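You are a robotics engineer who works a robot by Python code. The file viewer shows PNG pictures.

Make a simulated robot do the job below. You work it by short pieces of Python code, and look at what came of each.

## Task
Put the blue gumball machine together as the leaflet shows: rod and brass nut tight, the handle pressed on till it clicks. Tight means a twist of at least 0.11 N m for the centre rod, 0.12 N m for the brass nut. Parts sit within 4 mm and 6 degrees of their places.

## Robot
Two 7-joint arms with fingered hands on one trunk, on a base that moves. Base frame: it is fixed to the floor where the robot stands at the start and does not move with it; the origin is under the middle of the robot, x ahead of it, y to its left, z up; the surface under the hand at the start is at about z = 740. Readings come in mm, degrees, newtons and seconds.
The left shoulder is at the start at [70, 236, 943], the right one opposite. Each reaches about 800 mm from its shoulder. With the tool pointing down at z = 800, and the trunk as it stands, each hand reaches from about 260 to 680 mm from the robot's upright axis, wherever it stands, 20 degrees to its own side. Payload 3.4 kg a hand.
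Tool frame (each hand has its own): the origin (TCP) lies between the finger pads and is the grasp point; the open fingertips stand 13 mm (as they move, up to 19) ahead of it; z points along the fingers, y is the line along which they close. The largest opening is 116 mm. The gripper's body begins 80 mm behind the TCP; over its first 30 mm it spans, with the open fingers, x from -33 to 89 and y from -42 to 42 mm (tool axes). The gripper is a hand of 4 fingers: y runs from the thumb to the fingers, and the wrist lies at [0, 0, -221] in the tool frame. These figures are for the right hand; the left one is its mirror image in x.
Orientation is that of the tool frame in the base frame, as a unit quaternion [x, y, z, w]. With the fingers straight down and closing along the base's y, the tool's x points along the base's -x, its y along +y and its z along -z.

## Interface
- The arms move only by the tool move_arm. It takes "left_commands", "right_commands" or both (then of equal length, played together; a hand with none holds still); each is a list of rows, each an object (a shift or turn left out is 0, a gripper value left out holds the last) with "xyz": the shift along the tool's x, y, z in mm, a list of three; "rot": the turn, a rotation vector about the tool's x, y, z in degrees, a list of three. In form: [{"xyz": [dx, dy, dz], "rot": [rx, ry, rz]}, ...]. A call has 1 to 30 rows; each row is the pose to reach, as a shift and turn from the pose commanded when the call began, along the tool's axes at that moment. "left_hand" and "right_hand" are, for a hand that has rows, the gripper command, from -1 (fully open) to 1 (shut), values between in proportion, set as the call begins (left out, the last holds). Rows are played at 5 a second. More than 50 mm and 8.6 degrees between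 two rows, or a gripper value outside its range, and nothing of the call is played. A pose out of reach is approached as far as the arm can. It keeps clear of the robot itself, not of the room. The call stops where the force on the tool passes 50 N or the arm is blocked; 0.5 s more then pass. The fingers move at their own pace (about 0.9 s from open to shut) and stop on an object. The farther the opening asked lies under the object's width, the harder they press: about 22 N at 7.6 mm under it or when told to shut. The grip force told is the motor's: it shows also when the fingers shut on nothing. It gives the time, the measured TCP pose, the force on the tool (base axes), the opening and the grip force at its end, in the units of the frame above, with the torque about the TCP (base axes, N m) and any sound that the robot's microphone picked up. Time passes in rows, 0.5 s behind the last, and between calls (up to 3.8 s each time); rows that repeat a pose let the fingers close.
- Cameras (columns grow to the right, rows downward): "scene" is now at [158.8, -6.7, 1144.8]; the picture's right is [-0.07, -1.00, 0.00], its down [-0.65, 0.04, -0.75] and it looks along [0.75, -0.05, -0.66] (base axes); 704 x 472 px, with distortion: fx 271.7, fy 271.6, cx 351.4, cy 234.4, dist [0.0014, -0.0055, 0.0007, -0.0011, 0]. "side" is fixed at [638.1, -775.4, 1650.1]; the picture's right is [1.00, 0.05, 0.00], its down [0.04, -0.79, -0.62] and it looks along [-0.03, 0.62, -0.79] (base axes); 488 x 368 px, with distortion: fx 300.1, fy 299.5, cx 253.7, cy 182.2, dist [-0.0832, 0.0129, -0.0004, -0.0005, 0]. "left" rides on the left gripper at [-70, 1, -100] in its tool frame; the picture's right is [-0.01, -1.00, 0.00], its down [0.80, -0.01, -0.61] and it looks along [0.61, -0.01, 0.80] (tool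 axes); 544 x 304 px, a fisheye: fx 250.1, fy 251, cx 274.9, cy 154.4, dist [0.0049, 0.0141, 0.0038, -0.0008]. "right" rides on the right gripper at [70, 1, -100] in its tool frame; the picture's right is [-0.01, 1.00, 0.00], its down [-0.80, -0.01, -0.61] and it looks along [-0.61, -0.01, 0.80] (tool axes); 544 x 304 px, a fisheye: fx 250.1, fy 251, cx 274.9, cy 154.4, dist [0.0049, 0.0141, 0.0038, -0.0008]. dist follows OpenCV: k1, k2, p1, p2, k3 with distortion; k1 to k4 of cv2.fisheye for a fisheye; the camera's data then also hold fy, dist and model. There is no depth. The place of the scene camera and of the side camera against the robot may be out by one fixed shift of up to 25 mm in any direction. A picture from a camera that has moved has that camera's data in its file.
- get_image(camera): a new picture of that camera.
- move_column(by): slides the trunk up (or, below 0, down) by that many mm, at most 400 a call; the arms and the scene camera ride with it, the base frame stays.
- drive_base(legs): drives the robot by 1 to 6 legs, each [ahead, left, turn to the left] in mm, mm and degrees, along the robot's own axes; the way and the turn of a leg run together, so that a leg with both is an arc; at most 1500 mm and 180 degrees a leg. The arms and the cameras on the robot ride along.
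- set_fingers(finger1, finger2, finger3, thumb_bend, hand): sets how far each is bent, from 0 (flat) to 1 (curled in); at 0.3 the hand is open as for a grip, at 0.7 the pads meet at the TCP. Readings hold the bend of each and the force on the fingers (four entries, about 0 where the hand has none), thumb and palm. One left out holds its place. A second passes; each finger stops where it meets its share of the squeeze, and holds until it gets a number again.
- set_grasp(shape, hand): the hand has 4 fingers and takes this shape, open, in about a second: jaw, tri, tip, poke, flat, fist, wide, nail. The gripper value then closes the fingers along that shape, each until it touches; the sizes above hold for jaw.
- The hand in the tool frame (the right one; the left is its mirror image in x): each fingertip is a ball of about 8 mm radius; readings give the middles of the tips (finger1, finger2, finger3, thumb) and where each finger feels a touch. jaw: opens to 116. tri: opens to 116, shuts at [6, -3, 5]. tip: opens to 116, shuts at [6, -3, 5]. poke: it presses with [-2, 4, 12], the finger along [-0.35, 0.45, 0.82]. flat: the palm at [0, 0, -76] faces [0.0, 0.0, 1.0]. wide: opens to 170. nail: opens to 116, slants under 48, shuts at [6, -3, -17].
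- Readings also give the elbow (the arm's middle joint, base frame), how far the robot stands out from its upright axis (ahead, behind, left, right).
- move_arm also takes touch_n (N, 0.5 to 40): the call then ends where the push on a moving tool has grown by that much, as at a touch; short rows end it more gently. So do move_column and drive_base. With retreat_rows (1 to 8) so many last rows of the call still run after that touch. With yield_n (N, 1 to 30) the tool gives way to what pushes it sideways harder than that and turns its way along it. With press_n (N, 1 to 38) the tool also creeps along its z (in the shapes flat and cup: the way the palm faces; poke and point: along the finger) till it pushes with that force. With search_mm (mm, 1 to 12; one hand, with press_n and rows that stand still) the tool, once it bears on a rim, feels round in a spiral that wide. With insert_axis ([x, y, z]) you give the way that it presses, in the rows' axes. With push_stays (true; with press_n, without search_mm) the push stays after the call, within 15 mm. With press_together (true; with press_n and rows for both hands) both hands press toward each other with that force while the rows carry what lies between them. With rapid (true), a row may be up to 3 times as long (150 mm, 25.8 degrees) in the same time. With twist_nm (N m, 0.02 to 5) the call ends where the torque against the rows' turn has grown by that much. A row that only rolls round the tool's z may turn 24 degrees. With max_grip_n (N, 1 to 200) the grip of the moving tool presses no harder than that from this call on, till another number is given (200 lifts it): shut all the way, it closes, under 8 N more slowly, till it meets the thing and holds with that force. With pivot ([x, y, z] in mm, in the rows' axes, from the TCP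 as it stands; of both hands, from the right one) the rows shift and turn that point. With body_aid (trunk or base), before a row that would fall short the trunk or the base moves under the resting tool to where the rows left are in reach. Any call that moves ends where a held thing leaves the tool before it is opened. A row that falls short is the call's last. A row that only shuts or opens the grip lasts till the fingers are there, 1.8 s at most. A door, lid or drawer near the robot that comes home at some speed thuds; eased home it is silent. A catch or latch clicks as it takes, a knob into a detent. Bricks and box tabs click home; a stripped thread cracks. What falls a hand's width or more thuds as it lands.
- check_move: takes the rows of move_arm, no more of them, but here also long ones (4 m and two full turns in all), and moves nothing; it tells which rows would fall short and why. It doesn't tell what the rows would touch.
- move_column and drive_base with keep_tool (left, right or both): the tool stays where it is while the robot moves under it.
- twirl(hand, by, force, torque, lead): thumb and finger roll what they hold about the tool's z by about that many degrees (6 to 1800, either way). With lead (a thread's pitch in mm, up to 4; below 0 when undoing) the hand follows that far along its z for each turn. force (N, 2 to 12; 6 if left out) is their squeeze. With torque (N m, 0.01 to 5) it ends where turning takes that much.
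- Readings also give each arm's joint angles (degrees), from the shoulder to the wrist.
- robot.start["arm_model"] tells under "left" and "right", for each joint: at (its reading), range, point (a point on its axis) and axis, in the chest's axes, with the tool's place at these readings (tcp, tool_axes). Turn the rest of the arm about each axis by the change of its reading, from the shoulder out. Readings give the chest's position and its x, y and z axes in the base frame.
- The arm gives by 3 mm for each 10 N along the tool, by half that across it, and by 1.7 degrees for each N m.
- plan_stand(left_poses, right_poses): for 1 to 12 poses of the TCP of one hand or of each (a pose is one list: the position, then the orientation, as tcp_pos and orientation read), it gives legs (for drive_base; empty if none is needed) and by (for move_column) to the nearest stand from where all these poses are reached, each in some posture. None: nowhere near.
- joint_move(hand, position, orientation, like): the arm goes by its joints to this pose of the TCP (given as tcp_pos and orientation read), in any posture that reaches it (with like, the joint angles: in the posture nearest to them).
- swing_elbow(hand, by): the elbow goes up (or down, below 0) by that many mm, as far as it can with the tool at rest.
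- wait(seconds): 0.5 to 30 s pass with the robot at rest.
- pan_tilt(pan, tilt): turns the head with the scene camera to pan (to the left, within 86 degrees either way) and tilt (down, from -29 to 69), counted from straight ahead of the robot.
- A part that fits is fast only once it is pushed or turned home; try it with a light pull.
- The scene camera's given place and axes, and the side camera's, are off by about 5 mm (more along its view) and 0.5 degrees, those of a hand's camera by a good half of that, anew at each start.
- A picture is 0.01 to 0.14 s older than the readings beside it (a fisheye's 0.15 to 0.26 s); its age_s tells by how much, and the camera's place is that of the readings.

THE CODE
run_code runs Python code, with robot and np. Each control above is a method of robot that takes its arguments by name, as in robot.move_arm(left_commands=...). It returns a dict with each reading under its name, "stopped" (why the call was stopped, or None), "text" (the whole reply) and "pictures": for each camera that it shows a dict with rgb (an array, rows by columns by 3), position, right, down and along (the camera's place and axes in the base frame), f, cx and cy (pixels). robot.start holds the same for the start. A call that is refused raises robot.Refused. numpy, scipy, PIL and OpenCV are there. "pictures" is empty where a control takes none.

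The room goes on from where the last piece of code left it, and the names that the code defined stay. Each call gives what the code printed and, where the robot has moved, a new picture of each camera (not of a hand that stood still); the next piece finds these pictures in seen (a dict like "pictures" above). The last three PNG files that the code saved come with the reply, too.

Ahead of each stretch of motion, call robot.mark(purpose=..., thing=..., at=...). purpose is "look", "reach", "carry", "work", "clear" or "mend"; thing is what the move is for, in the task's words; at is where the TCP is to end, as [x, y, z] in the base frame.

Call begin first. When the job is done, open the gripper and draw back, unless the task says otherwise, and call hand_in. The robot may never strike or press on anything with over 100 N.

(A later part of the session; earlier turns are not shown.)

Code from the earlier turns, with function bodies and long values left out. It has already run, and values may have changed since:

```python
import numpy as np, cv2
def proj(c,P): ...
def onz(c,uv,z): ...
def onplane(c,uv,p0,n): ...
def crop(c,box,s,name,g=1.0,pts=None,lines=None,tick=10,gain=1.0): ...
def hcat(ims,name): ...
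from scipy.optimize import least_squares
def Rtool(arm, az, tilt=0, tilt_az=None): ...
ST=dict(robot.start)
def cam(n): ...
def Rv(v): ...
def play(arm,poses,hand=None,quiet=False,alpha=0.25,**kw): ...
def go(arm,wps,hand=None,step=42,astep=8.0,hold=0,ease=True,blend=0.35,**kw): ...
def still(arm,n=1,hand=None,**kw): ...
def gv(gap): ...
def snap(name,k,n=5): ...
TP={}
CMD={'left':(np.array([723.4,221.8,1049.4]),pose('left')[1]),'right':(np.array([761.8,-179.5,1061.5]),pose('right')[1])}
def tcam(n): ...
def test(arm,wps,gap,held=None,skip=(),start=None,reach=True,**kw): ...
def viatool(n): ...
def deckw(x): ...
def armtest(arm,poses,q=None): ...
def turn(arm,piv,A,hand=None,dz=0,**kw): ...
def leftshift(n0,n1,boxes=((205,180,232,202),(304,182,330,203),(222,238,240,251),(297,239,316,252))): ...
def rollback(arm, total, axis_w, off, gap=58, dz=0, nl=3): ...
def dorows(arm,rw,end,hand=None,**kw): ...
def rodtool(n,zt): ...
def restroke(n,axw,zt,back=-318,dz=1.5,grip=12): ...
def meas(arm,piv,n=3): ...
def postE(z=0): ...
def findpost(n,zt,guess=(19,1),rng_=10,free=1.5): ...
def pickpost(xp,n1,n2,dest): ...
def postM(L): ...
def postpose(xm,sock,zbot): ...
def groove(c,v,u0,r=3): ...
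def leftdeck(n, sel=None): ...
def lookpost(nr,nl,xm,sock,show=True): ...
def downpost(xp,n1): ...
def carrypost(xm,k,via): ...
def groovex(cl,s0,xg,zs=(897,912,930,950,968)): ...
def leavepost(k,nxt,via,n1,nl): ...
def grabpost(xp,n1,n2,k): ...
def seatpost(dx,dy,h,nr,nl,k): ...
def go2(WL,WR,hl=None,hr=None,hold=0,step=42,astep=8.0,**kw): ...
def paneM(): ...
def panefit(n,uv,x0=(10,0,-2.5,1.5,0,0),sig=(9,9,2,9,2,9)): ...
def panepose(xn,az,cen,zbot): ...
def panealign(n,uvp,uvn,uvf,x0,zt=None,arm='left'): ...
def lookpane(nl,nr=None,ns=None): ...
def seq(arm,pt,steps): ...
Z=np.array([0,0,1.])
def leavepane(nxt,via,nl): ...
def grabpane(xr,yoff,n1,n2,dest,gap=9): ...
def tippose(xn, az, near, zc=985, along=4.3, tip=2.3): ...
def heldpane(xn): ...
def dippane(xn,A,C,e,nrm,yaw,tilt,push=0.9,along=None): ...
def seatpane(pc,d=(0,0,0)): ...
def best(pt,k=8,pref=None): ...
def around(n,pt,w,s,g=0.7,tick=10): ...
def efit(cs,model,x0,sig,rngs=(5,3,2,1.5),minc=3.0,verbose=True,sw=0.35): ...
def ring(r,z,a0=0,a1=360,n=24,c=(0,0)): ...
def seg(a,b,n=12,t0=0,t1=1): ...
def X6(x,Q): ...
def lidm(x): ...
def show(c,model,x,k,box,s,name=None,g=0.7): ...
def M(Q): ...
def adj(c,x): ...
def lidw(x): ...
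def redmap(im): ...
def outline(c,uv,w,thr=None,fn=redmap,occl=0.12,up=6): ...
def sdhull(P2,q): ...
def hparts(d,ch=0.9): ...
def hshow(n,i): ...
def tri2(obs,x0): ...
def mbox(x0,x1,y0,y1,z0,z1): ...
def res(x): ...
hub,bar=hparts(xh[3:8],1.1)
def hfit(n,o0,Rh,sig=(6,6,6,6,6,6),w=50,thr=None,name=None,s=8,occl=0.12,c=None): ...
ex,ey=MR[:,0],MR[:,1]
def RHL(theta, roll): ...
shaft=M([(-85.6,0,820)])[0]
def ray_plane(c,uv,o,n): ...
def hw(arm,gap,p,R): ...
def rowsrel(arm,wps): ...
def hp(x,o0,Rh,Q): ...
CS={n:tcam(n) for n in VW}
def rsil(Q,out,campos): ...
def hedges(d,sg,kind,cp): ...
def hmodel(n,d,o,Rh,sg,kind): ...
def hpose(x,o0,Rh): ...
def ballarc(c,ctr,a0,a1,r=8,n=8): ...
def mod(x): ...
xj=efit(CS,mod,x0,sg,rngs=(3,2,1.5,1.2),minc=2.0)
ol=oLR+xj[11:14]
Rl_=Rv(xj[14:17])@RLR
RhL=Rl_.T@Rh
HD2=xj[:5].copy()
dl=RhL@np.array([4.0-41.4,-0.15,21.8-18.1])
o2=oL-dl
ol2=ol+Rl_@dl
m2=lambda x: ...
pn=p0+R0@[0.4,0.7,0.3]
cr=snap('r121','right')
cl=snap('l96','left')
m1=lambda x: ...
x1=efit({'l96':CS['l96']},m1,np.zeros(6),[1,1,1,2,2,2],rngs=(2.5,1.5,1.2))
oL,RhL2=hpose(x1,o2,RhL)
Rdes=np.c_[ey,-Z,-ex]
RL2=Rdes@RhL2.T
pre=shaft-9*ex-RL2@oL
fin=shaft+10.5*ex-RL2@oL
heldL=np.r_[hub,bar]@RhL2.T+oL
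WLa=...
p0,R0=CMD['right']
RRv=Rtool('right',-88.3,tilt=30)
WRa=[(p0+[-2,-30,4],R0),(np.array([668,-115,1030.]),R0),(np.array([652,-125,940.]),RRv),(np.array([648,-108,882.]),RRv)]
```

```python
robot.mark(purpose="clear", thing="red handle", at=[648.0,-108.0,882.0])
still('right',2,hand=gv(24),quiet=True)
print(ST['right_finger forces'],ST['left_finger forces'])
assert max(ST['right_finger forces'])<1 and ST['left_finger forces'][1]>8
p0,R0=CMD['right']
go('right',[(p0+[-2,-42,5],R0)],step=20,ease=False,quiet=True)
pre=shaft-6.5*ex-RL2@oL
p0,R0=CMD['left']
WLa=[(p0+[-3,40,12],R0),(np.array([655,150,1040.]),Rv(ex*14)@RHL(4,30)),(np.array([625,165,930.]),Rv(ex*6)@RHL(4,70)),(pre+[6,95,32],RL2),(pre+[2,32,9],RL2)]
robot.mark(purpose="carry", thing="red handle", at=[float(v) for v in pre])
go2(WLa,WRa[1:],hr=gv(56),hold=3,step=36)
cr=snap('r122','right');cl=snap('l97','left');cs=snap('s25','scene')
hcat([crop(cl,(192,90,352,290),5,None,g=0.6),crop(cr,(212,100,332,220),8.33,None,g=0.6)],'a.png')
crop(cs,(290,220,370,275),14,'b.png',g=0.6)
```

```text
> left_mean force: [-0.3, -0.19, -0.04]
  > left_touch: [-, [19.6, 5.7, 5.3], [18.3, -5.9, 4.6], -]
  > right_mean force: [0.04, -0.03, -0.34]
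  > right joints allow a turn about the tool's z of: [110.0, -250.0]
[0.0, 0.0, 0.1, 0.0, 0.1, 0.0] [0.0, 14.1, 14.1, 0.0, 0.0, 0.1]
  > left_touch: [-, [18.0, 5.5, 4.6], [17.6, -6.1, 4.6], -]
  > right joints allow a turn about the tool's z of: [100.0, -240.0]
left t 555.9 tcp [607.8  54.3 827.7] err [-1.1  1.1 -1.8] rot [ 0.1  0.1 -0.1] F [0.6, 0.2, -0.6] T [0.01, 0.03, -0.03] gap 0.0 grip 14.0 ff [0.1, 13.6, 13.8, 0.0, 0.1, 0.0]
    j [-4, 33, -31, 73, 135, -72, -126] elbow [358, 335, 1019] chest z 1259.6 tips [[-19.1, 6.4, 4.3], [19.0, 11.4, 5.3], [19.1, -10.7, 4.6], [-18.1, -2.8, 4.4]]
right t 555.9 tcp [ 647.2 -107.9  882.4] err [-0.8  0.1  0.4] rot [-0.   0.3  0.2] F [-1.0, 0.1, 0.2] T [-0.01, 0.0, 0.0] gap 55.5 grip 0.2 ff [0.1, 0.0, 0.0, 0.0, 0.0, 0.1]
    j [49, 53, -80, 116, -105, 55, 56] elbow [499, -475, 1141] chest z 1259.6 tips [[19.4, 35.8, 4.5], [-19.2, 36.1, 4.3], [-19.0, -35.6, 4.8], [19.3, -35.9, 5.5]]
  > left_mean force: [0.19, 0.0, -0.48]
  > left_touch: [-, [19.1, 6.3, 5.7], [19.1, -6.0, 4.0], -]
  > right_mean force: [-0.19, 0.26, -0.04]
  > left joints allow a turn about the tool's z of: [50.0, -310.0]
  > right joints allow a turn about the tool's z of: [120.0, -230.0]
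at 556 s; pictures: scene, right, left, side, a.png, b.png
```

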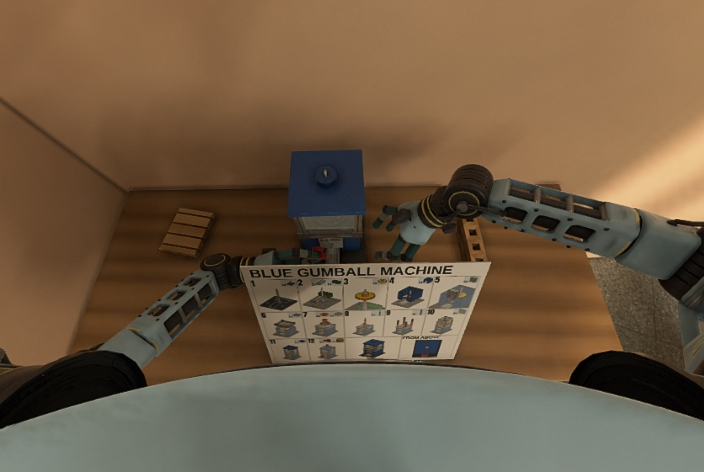

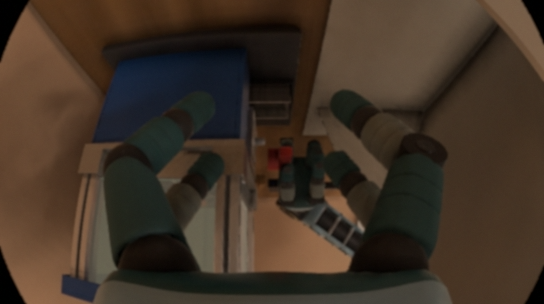

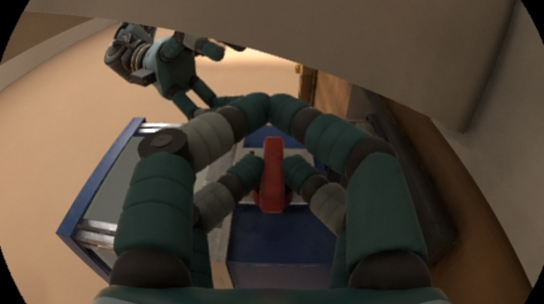

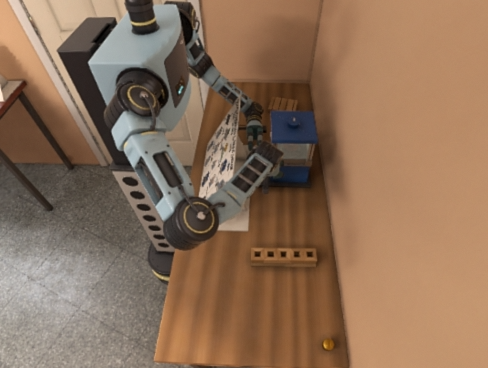

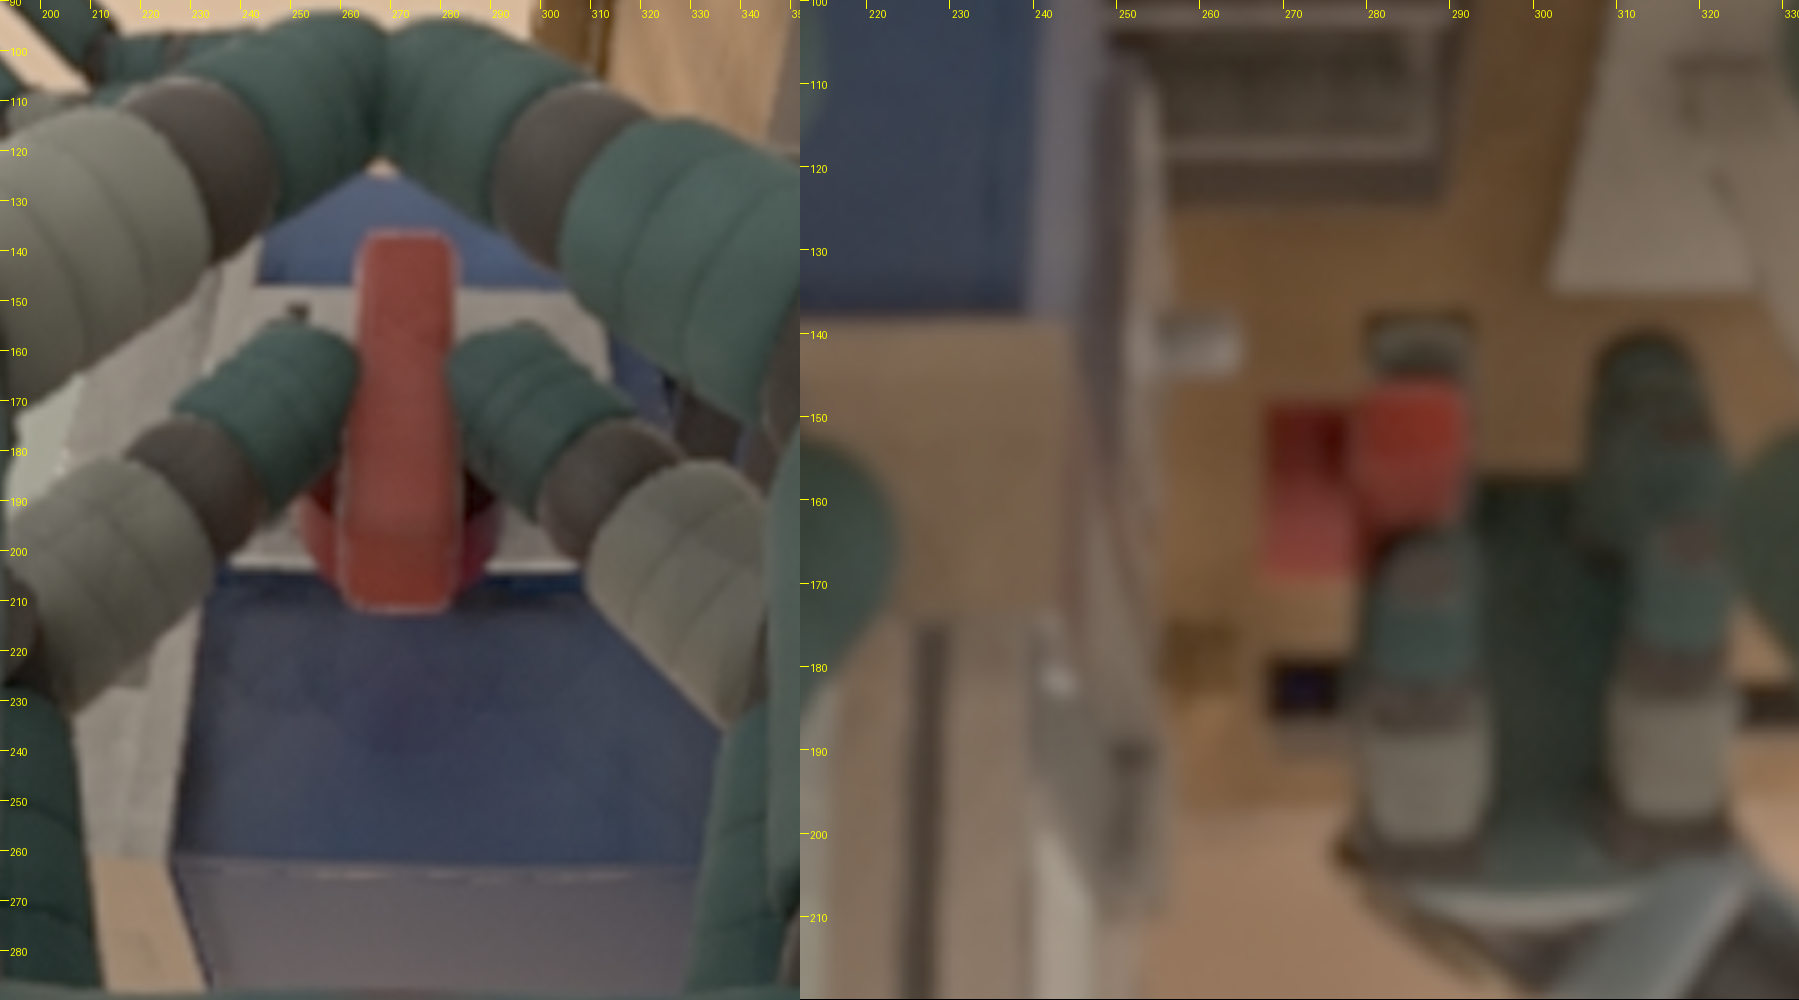

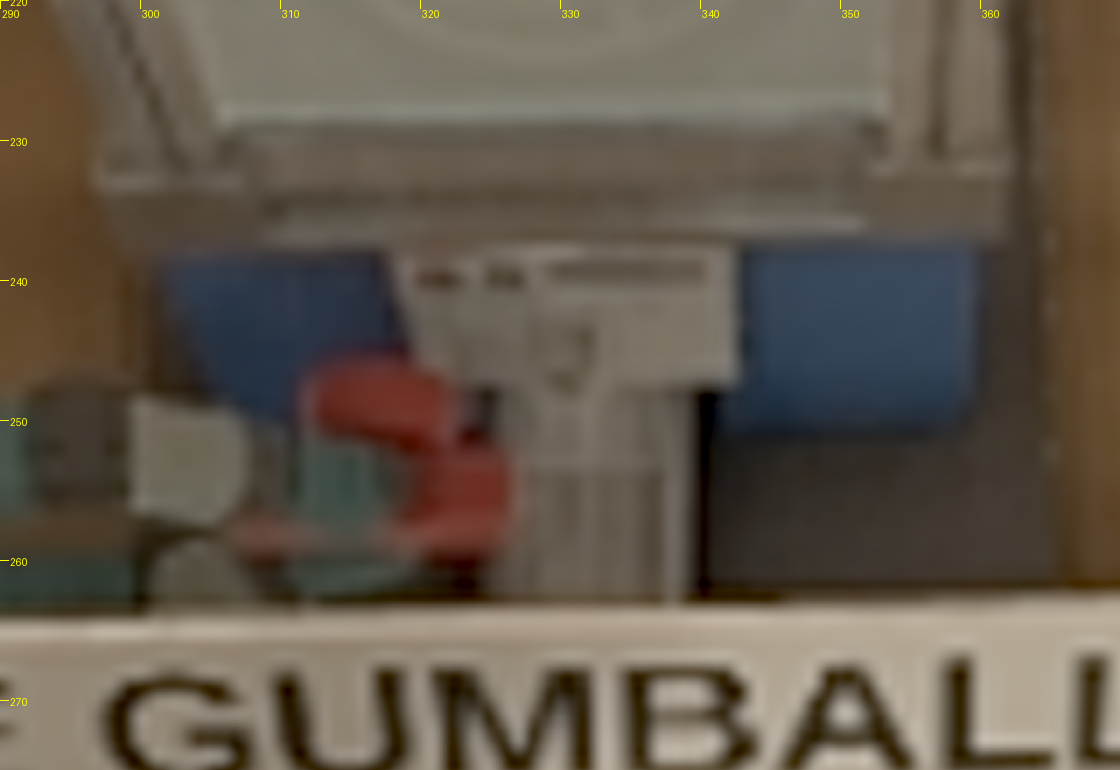

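```python
cr=viatool('r122');cl=viatool('l97');cs=cam('s25')
print(np.round(cr['position'],1))
print('shaft tip from R',onplane(cr,np.array([(265.2,141.6),(254.5,141.6)]),np.array([0,16,0.]),np.array([0,1,0.])).round(1))
p,R=TP['l97'][2];print('mouth by readings',(p+R@oL).round(1))
print('hub mouth from R',onplane(cr,np.array([(267.7,158.9)]),p+R@oL,np.array([0,1,0.])).round(1))
print('plate edges from L',onplane(cl,np.array([(250,147.4),(300,147.8),(245,202.3),(300,203),(313,158)]),np.array([664,16,0.]),ex).round(1))
print('plate from scene',onplane(cs,np.array([(320.2,247.5),(342.7,247.3),(317.8,238),(342.8,238)]),np.array([664,16,0.]),ex).round(1))
hcat([crop(cr,(245,130,300,180),16,None,g=0.5,tick=5),crop(cs,(303,235,348,265),20,None,g=0.6,tick=5)],'a.png')
```

```text
[ 649.9 -220.1  934.1]
shaft tip from R [[651.4  16.  821.5]
 [662.6  16.  821.5]]
mouth by readings [647.4  48.9 827.2]
hub mouth from R [[648.7  48.9 827.9]]
plate edges from L [[664.9 -13.2 846.6]
 [664.9 -14.5 804.3]
 [663.1  45.1 845.3]
 [663.2  44.5 808.2]
 [664.5  -1.8 794.5]]
plate from scene [[663.1  46.4 792.2]
 [664.8 -10.8 790. ]
 [663.1  45.7 853. ]
 [664.9 -12.7 849.7]]
at 556 s; pictures: a.png
```

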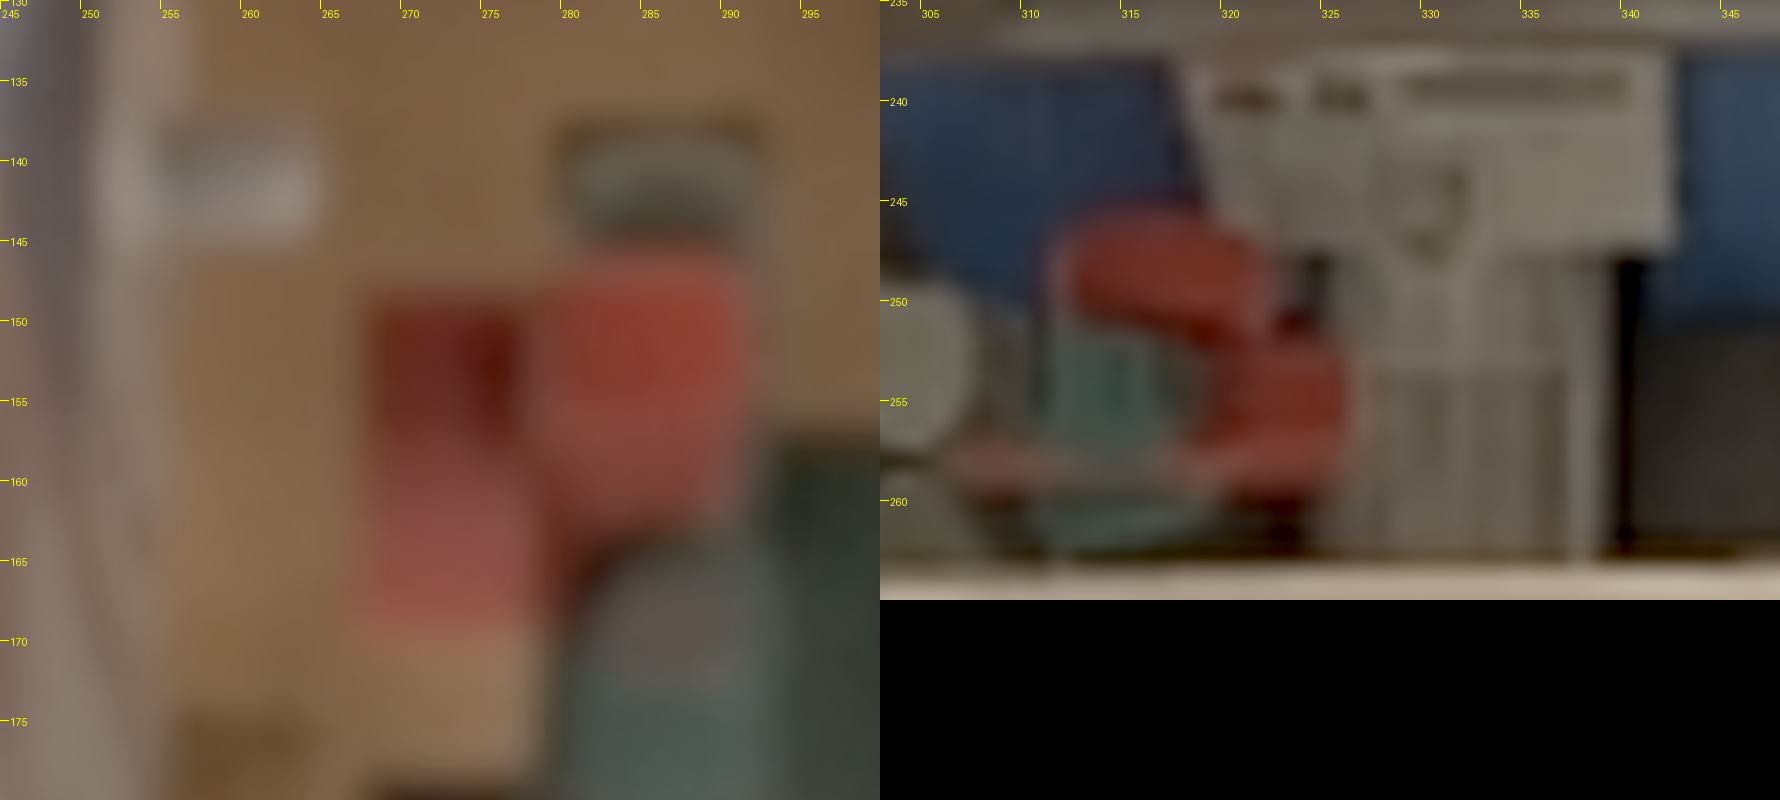

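```python
a=onz(cs,np.array([(317.2,248.3),(316.1,256)]),828);b=onz(cs,np.array([(330.3,245.5)]),821.5);print(a.round(1),b.round(1))
dy=float((b[0]-a[0])@ey);print(dy)
p0,R0=CMD['left'];d=np.clip(dy,-33,-30)*ey-6.3*Z-1.5*ex
r=play('left',[(p0+d*f+np.array([-0.8*min(1,3*f)*(1-f),0,0])+[0,0,3*f*(1-f)],R0) for f in(.2,.45,.7,.9,1,1,1,1)],touch_n=2.5)
snap('r123','right');snap('l98','left');cs=snap('s26','scene');cr=viatool('r123');cl=viatool('l98')
hcat([crop(cr,(245,110,305,170),14,None,g=0.5,tick=5),crop(cs,(310,230,355,266),20,None,g=0.6,tick=5)],'a.png')
crop(cl,(192,90,352,290),5,'b.png',g=0.6)
```

```text
[[647.   49.  828. ]
 [627.4  50.5 828. ]] [[657.   18.4 821.5]]
-30.88042493677513
left t 558.0 tcp [608.8  22.3 821.6] err [ 0.7 -0.3 -1.1] rot [ 0.1  0.  -0.1] F [0.3, -0.2, 0.2] T [-0.03, -0.02, 0.0] gap 0.0 grip 14.0 ff [0.0, 13.5, 13.8, 0.0, 0.1, 0.1]
    j [-3, 30, -34, 73, 134, -68, -126] elbow [362, 321, 1014] chest z 1259.7 tips [[-19.1, 6.4, 4.3], [19.0, 11.4, 5.3], [19.1, -10.7, 4.6], [-18.1, -2.8, 4.4]]
  > left_mean force: [0.1, -0.49, -0.03]
  > left_touch: [-, [19.9, 5.9, 5.1], [19.6, -6.5, 5.3], -]
  > right_mean force: [0.04, -0.12, -0.21]
  > left joints allow a turn about the tool's z of: [50.0, -310.0]
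at 558 s; pictures: scene, left, side, a.png, b.png
```

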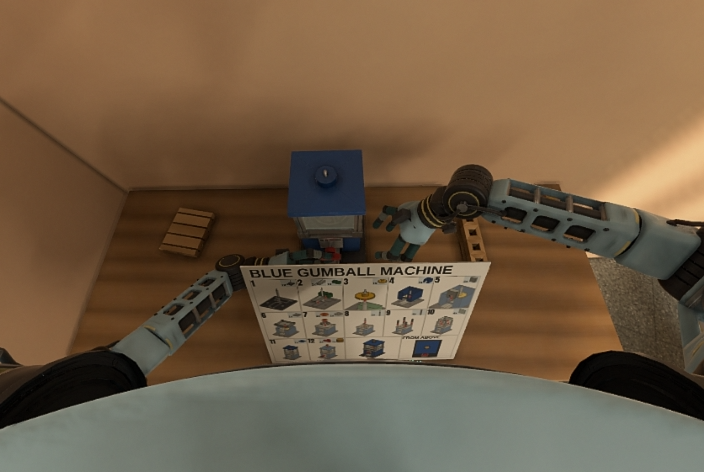

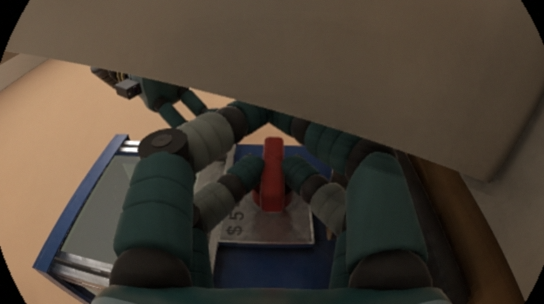

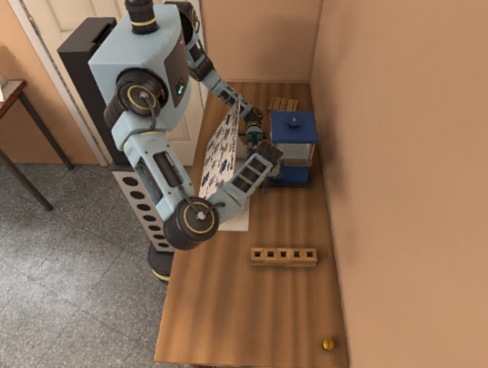

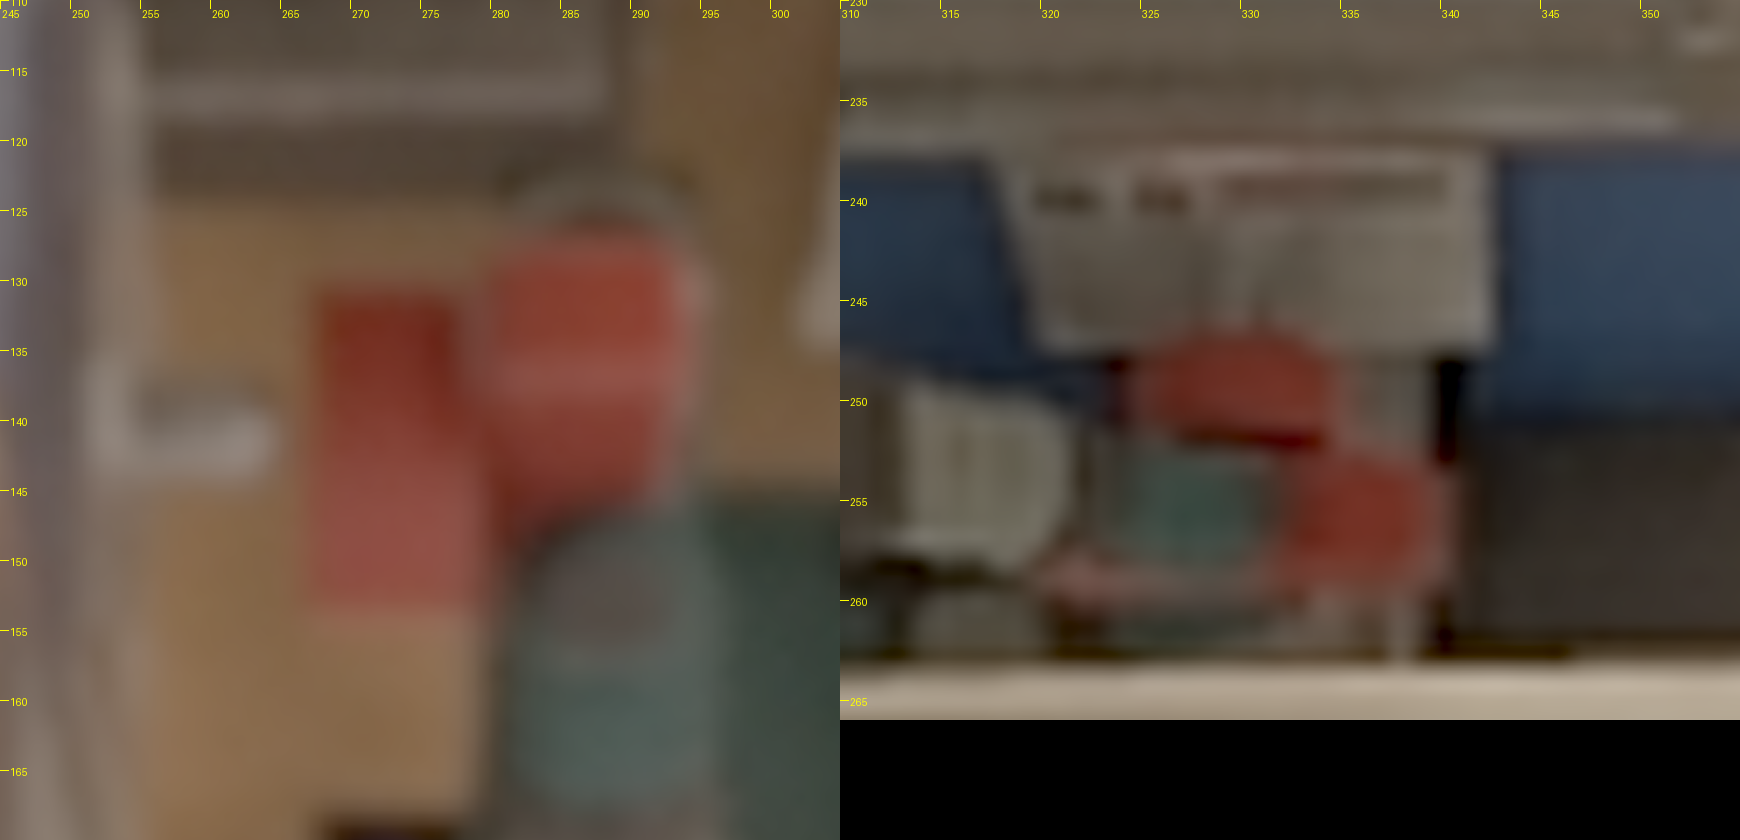

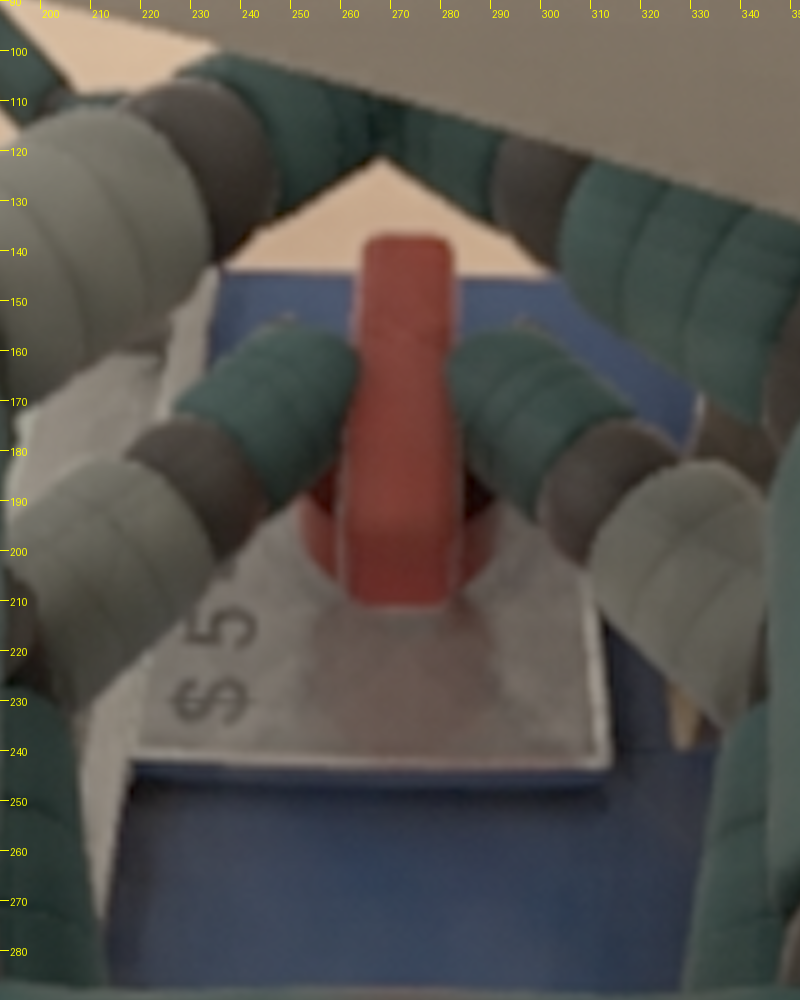

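```python
p0,R0=CMD['left'];d=-0.9*ey-0.5*Z
robot.mark(purpose="work", thing="red handle", at=[float(v) for v in p0+13*ex])
r=play('left',[(p0+d+ex*s,R0) for s in(0,1,2.2,3.4,4.6,5.8,7,8.2,9.4)],touch_n=4)
snap('r124','right');snap('l99','left');cs=snap('s27','scene');cr=viatool('r124');cl=viatool('l99')
hcat([crop(cr,(245,110,305,170),14,None,g=0.5,tick=5),crop(cs,(310,230,355,266),20,None,g=0.6,tick=5)],'a.png')
crop(cl,(212,120,332,260),6,'b.png',g=0.6)
print(r['text'][-400:])
```

```text
left t 560.2 tcp [616.9  22.5 821.2] err [-0.8  0.6 -0.7] rot [-0.1  0.1 -0.2] F [-1.2, -0.6, -0.9] T [0.02, 0.06, -0.04] gap 0.0 grip 13.6 ff [0.0, 13.1, 14.1, 0.0, 0.0, 0.0]
    j [-1, 29, -34, 71, 133, -69, -126] elbow [369, 313, 1009] chest z 1259.6 tips [[-19.1, 6.4, 4.3], [19.0, 11.4, 5.3], [19.1, -10.7, 4.6], [-18.1, -2.8, 4.4]]
  > left_touch: [-, [18.4, 6.0, 5.1], [19.4, -5.8, 5.2], -]
  > left joints allow a turn about the tool's z of: [50.0, -310.0]
-105.5, 54.7, 55.7]
right_elbow: [498.6, -475.3, 1141.0]
left joints allow a turn about the tool's z of: [50.0, -310.0]
trunk travel left (down, up): [-765.0, 175.0]
robot x, y, heading: [283.4, -37.8, 0.0]
stands out: [432.0, 263.0, 427.0, 503.0]
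chest position: [285.2, -38.8, 1259.6]
chest axes: [[1.0, 0.0038, -0.0018], [-0.0038, 1.0, 0.0001], [0.0018, -0.0001, 1.0]]
head pan, tilt: [-0.1, 65.9]
at 560 s; pictures: scene, left, side, a.png, b.png
```

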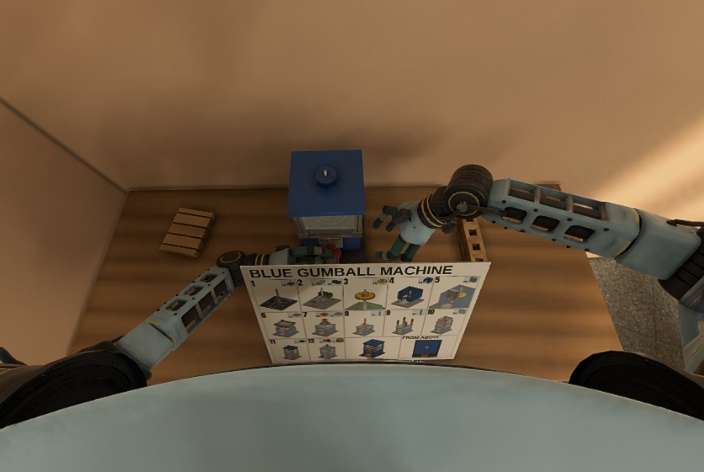

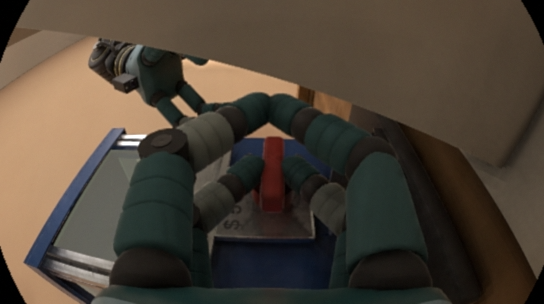

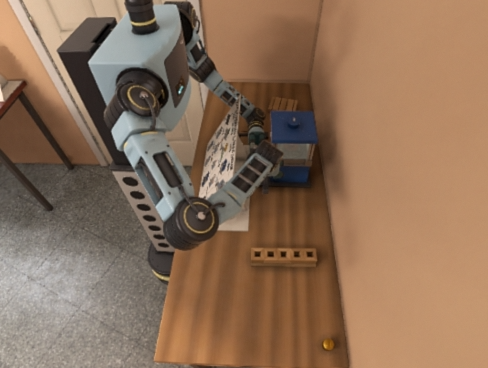

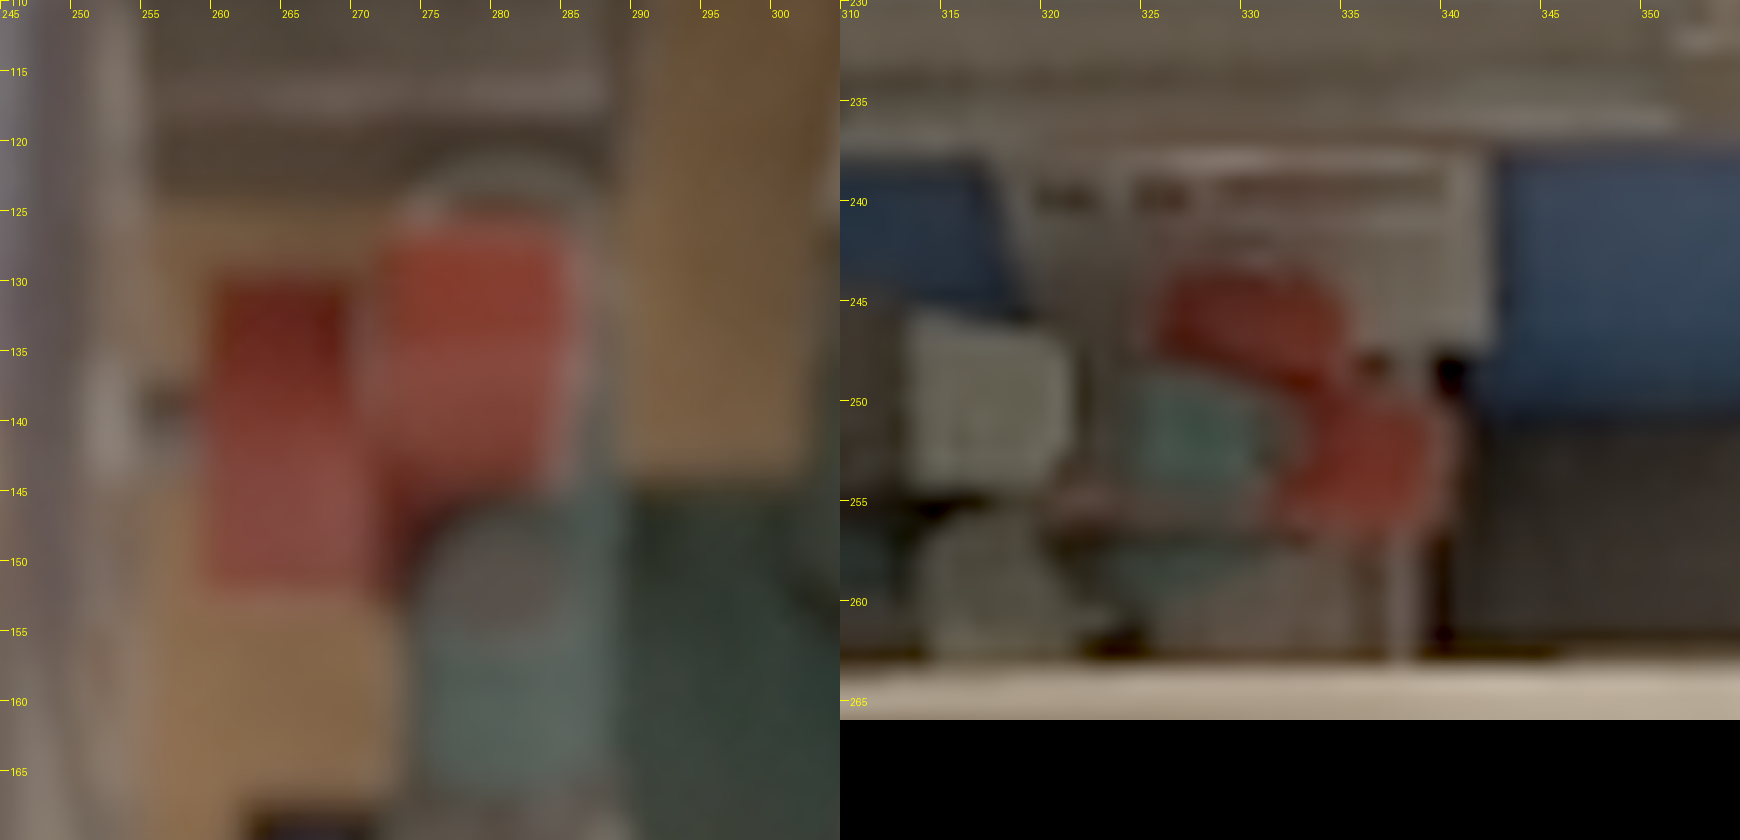

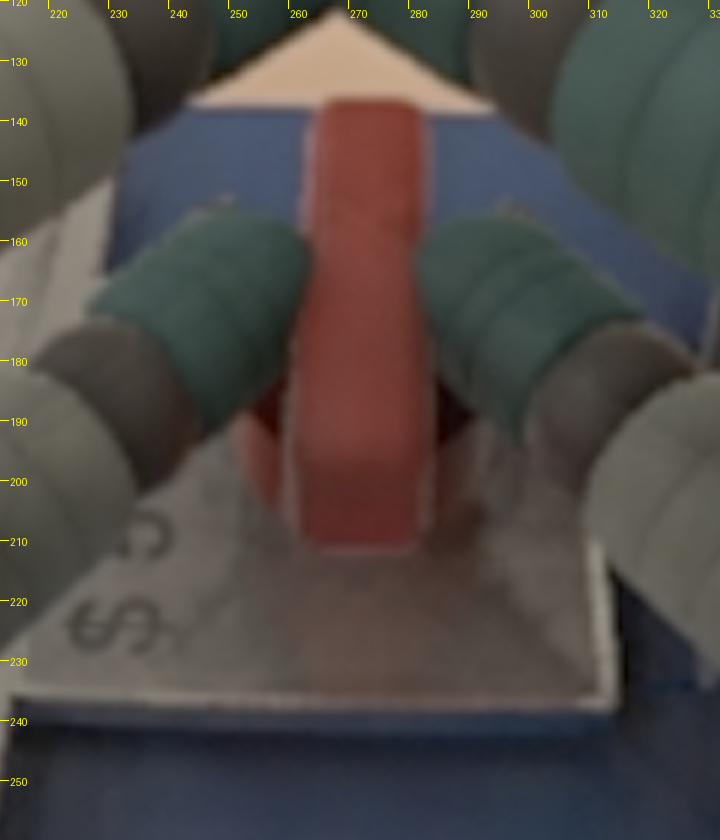

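```python
p0,R0=CMD['left']
r=play('left',[(p0+ex*s,R0) for s in np.arange(1.2,10.1,1.1)],touch_n=16)
print([ (k,r[k]) for k in r if 'sound' in k.lower() or 'heard' in k.lower()]); print(r['text'][:300])
snap('r125','right');snap('l100','left');cs=snap('s28','scene');cr=viatool('r125');cl=viatool('l100')
hcat([crop(cr,(235,110,305,170),13,None,g=0.5,tick=5),crop(cl,(212,120,332,260),5.57,None,g=0.6)],'a.png')
```

```text
left t 562.3 tcp [624.6  22.8 821.6] err [-2.9  0.5 -0.2] rot [-0.1  0.1 -0.3] F [-11.0, -0.5, -2.4] T [-0.02, 0.03, -0.02] gap 0.0 grip 14.3 ff [0.1, 12.9, 15.4, 0.0, 0.0, 0.1]
    j [1, 28, -34, 69, 133, -70, -125] elbow [377, 309, 1008] chest z 1259.9 tips [[-19.1, 6.4, 4.3], [18.9, 10.3, 4.9], [19.7, -12.4, 4.4], [-18.1, -2.8, 4.4]]
  > left_touch: [-, [19.1, 4.9, 4.8], [18.5, -7.2, 4.8], -]
  > left joints allow a turn about the tool's z of: [50.0, -310.0]
  > heard: snap
[('heard', 'snap')]
t: 562.3
left_tcp_pos: [624.6, 22.8, 821.6]
left_orientation: [0.704, 0.034, 0.022, 0.709]
left_ft_force: [-11.0, -0.5, -2.4]
left_torque: [-0.02, 0.03, -0.02]
left_finger_gap: 0.0
left_finger_force: 14.3
left_shape: jaw
left_bend: [0.71, 0.69, 0.67, 0.7]
left_finger forces: [0.1, 12.9, 15.4, 0.0, 0
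at 562 s; pictures: scene, left, side, a.png
```

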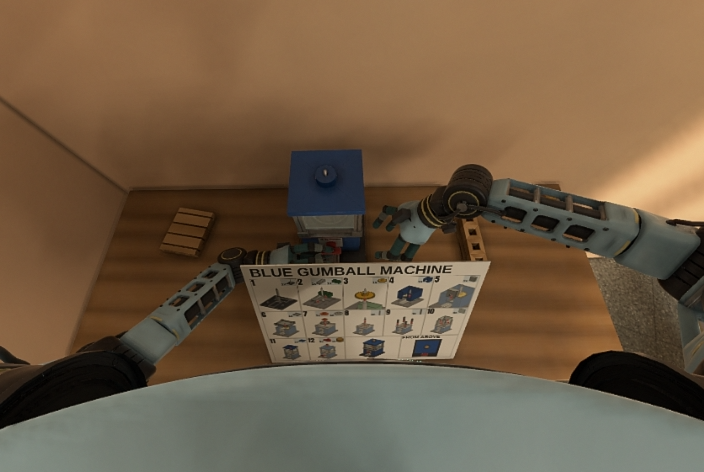

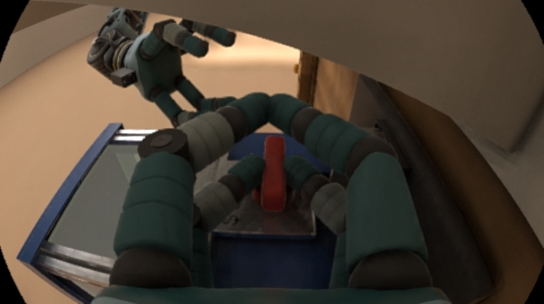

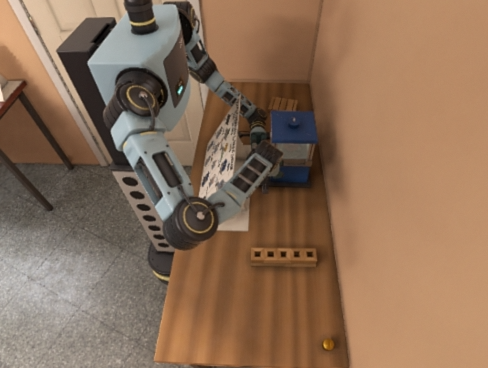

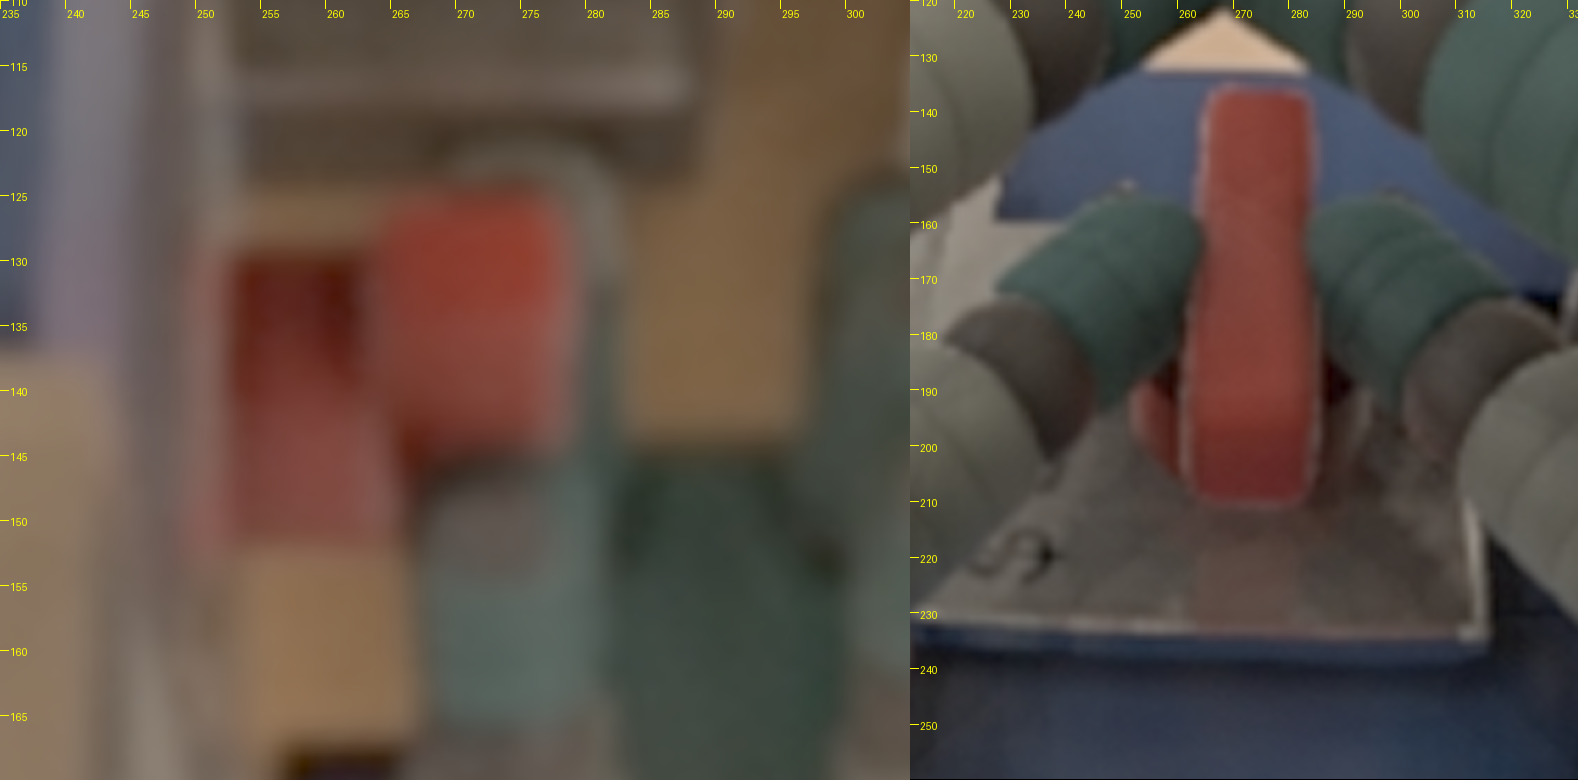

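```python
p0,R0=CMD['left']
play('left',[(p0-ex*s,R0) for s in(2,3.6)],quiet=True)
print(ST['left_ft_force'])
p0,R0=CMD['left']
r=play('left',[(p0-ex*s,R0) for s in(1,2,3,4,4,4)],touch_n=5)
snap('r126','right');cr=viatool('r126')
crop(cr,(235,110,305,170),13,'a.png',g=0.5,tick=5)
```

```text
> left_touch: [-, [19.2, 5.1, 4.3], [17.6, -7.1, 5.0], -]
  > left joints allow a turn about the tool's z of: [50.0, -310.0]
[-5.5, -0.8, -2.3]
left t 564.3 tcp [621.5  22.  822.9] err [ 1.6 -0.1  1.1] rot [-0.1  0.1  0. ] F [3.3, -2.0, -1.7] T [0.03, 0.03, -0.03] gap 0.0 grip 13.9 ff [0.1, 13.1, 14.6, 0.1, 0.0, 0.0]
    j [-1, 28, -33, 70, 133, -69, -126] elbow [371, 311, 1012] chest z 1259.0 tips [[-19.1, 6.4, 4.3], [18.9, 10.3, 4.9], [19.7, -12.4, 4.4], [-18.1, -2.8, 4.4]]
  > left_mean force: [3.1, -2.6, -1.37]
  > left_touch: [-, [18.6, 4.8, 4.6], [19.4, -6.3, 5.2], -]
  > right_mean force: [0.09, 0.11, -0.32]
  > left joints allow a turn about the tool's z of: [50.0, -310.0]
at 564 s; pictures: scene, side, a.png
```

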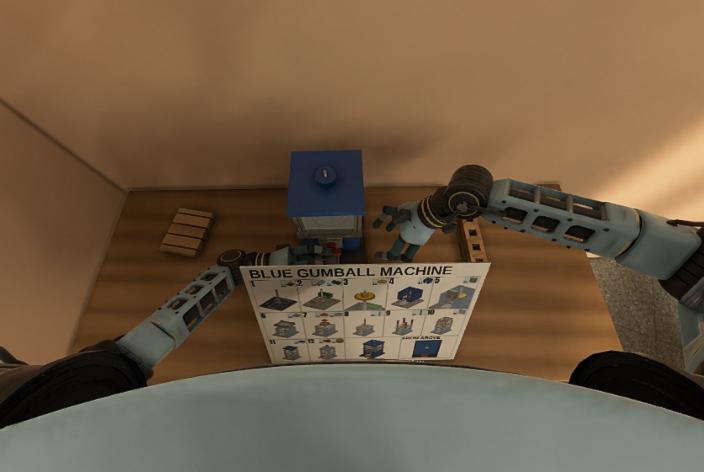

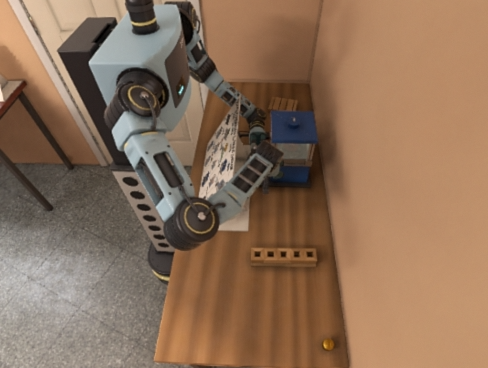

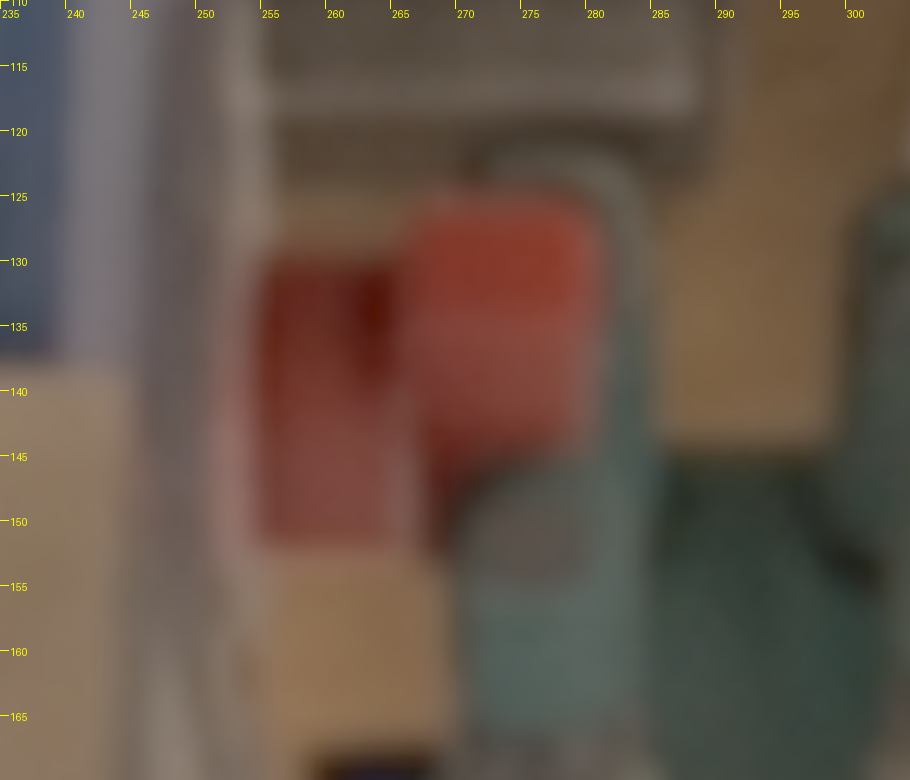

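```python
def yelmap(im):
    f=im.astype(float)+3;return (f[...,1]-f[...,2])/(f[...,1]+f[...,2])
for o_ in best((838,-620,750),8): print(o_)
names=['r116','r117','r118','r49','r111','r93']
CN={n:viatool(n) for n in names}
OLn={n:outline(CN[n],proj(CN[n],np.array([[838,-620,750.]]))[0],24,fn=yelmap,occl=-1) for n in names}
def nutpts(x): return np.r_[ring(x[2],738.5,n=48,c=x[:2]),ring(x[2],738.5+x[3]-1,n=48,c=x[:2]),ring(x[2]-1,738.5+x[3],n=48,c=x[:2])]
def res(x): return np.concatenate([sdhull(proj(CN[n],nutpts(x)),OLn[n]-x[4+2*i:6+2*i])/0.4 for i,n in enumerate(names)]+[x[4:]/2])
sol=least_squares(res,np.r_[838,-620,15,20,np.zeros(2*len(names))],loss='soft_l1');xnut=sol.x;print(xnut.round(1))
def nshow(n,i):
    c=CN[n];c2=dict(c);c2['cx']=c['cx']+xnut[4+2*i];c2['cy']=c['cy']+xnut[5+2*i];Q=nutpts(xnut);u,v=proj(c2,Q).mean(0);u=max(u,26);v=max(v,26)
    return crop(c2,(int(u-25),int(v-25),int(u+25),int(v+25)),9,None,g=0.7,pts=Q[::3])
hcat([nshow(n,names.index(n)) for n in('r116','r117','r118','r111')],'a.png')
```

```text
(np.float64(0.97), 'r117', [43.0, 165.0], [0.47, -0.77, -0.43])
(np.float64(1.04), 'r118', [66.0, 135.0], [0.44, -0.71, -0.55])
(np.float64(1.06), 'r116', [71.0, 128.0], [0.42, -0.7, -0.57])
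(np.float64(1.24), 'r111', [24.0, 41.0], [0.79, -0.13, -0.61])
(np.float64(1.29), 'r50', [27.0, 118.0], [0.27, -0.81, -0.52])
(np.float64(1.3), 'r49', [26.0, 120.0], [0.27, -0.81, -0.52])
(np.float64(1.34), 'r94', [522.0, 22.0], [0.08, -0.78, -0.62])
(np.float64(1.43), 'r93', [499.0, 14.0], [0.07, -0.73, -0.68])
[ 845.9 -622.2   13.4   17.6    2.1   -0.8    2.9   -5.3    2.7   -0.7    0.7   -3.1    2.4    2.3   -4.     0. ]
at 564 s; pictures: a.png
```

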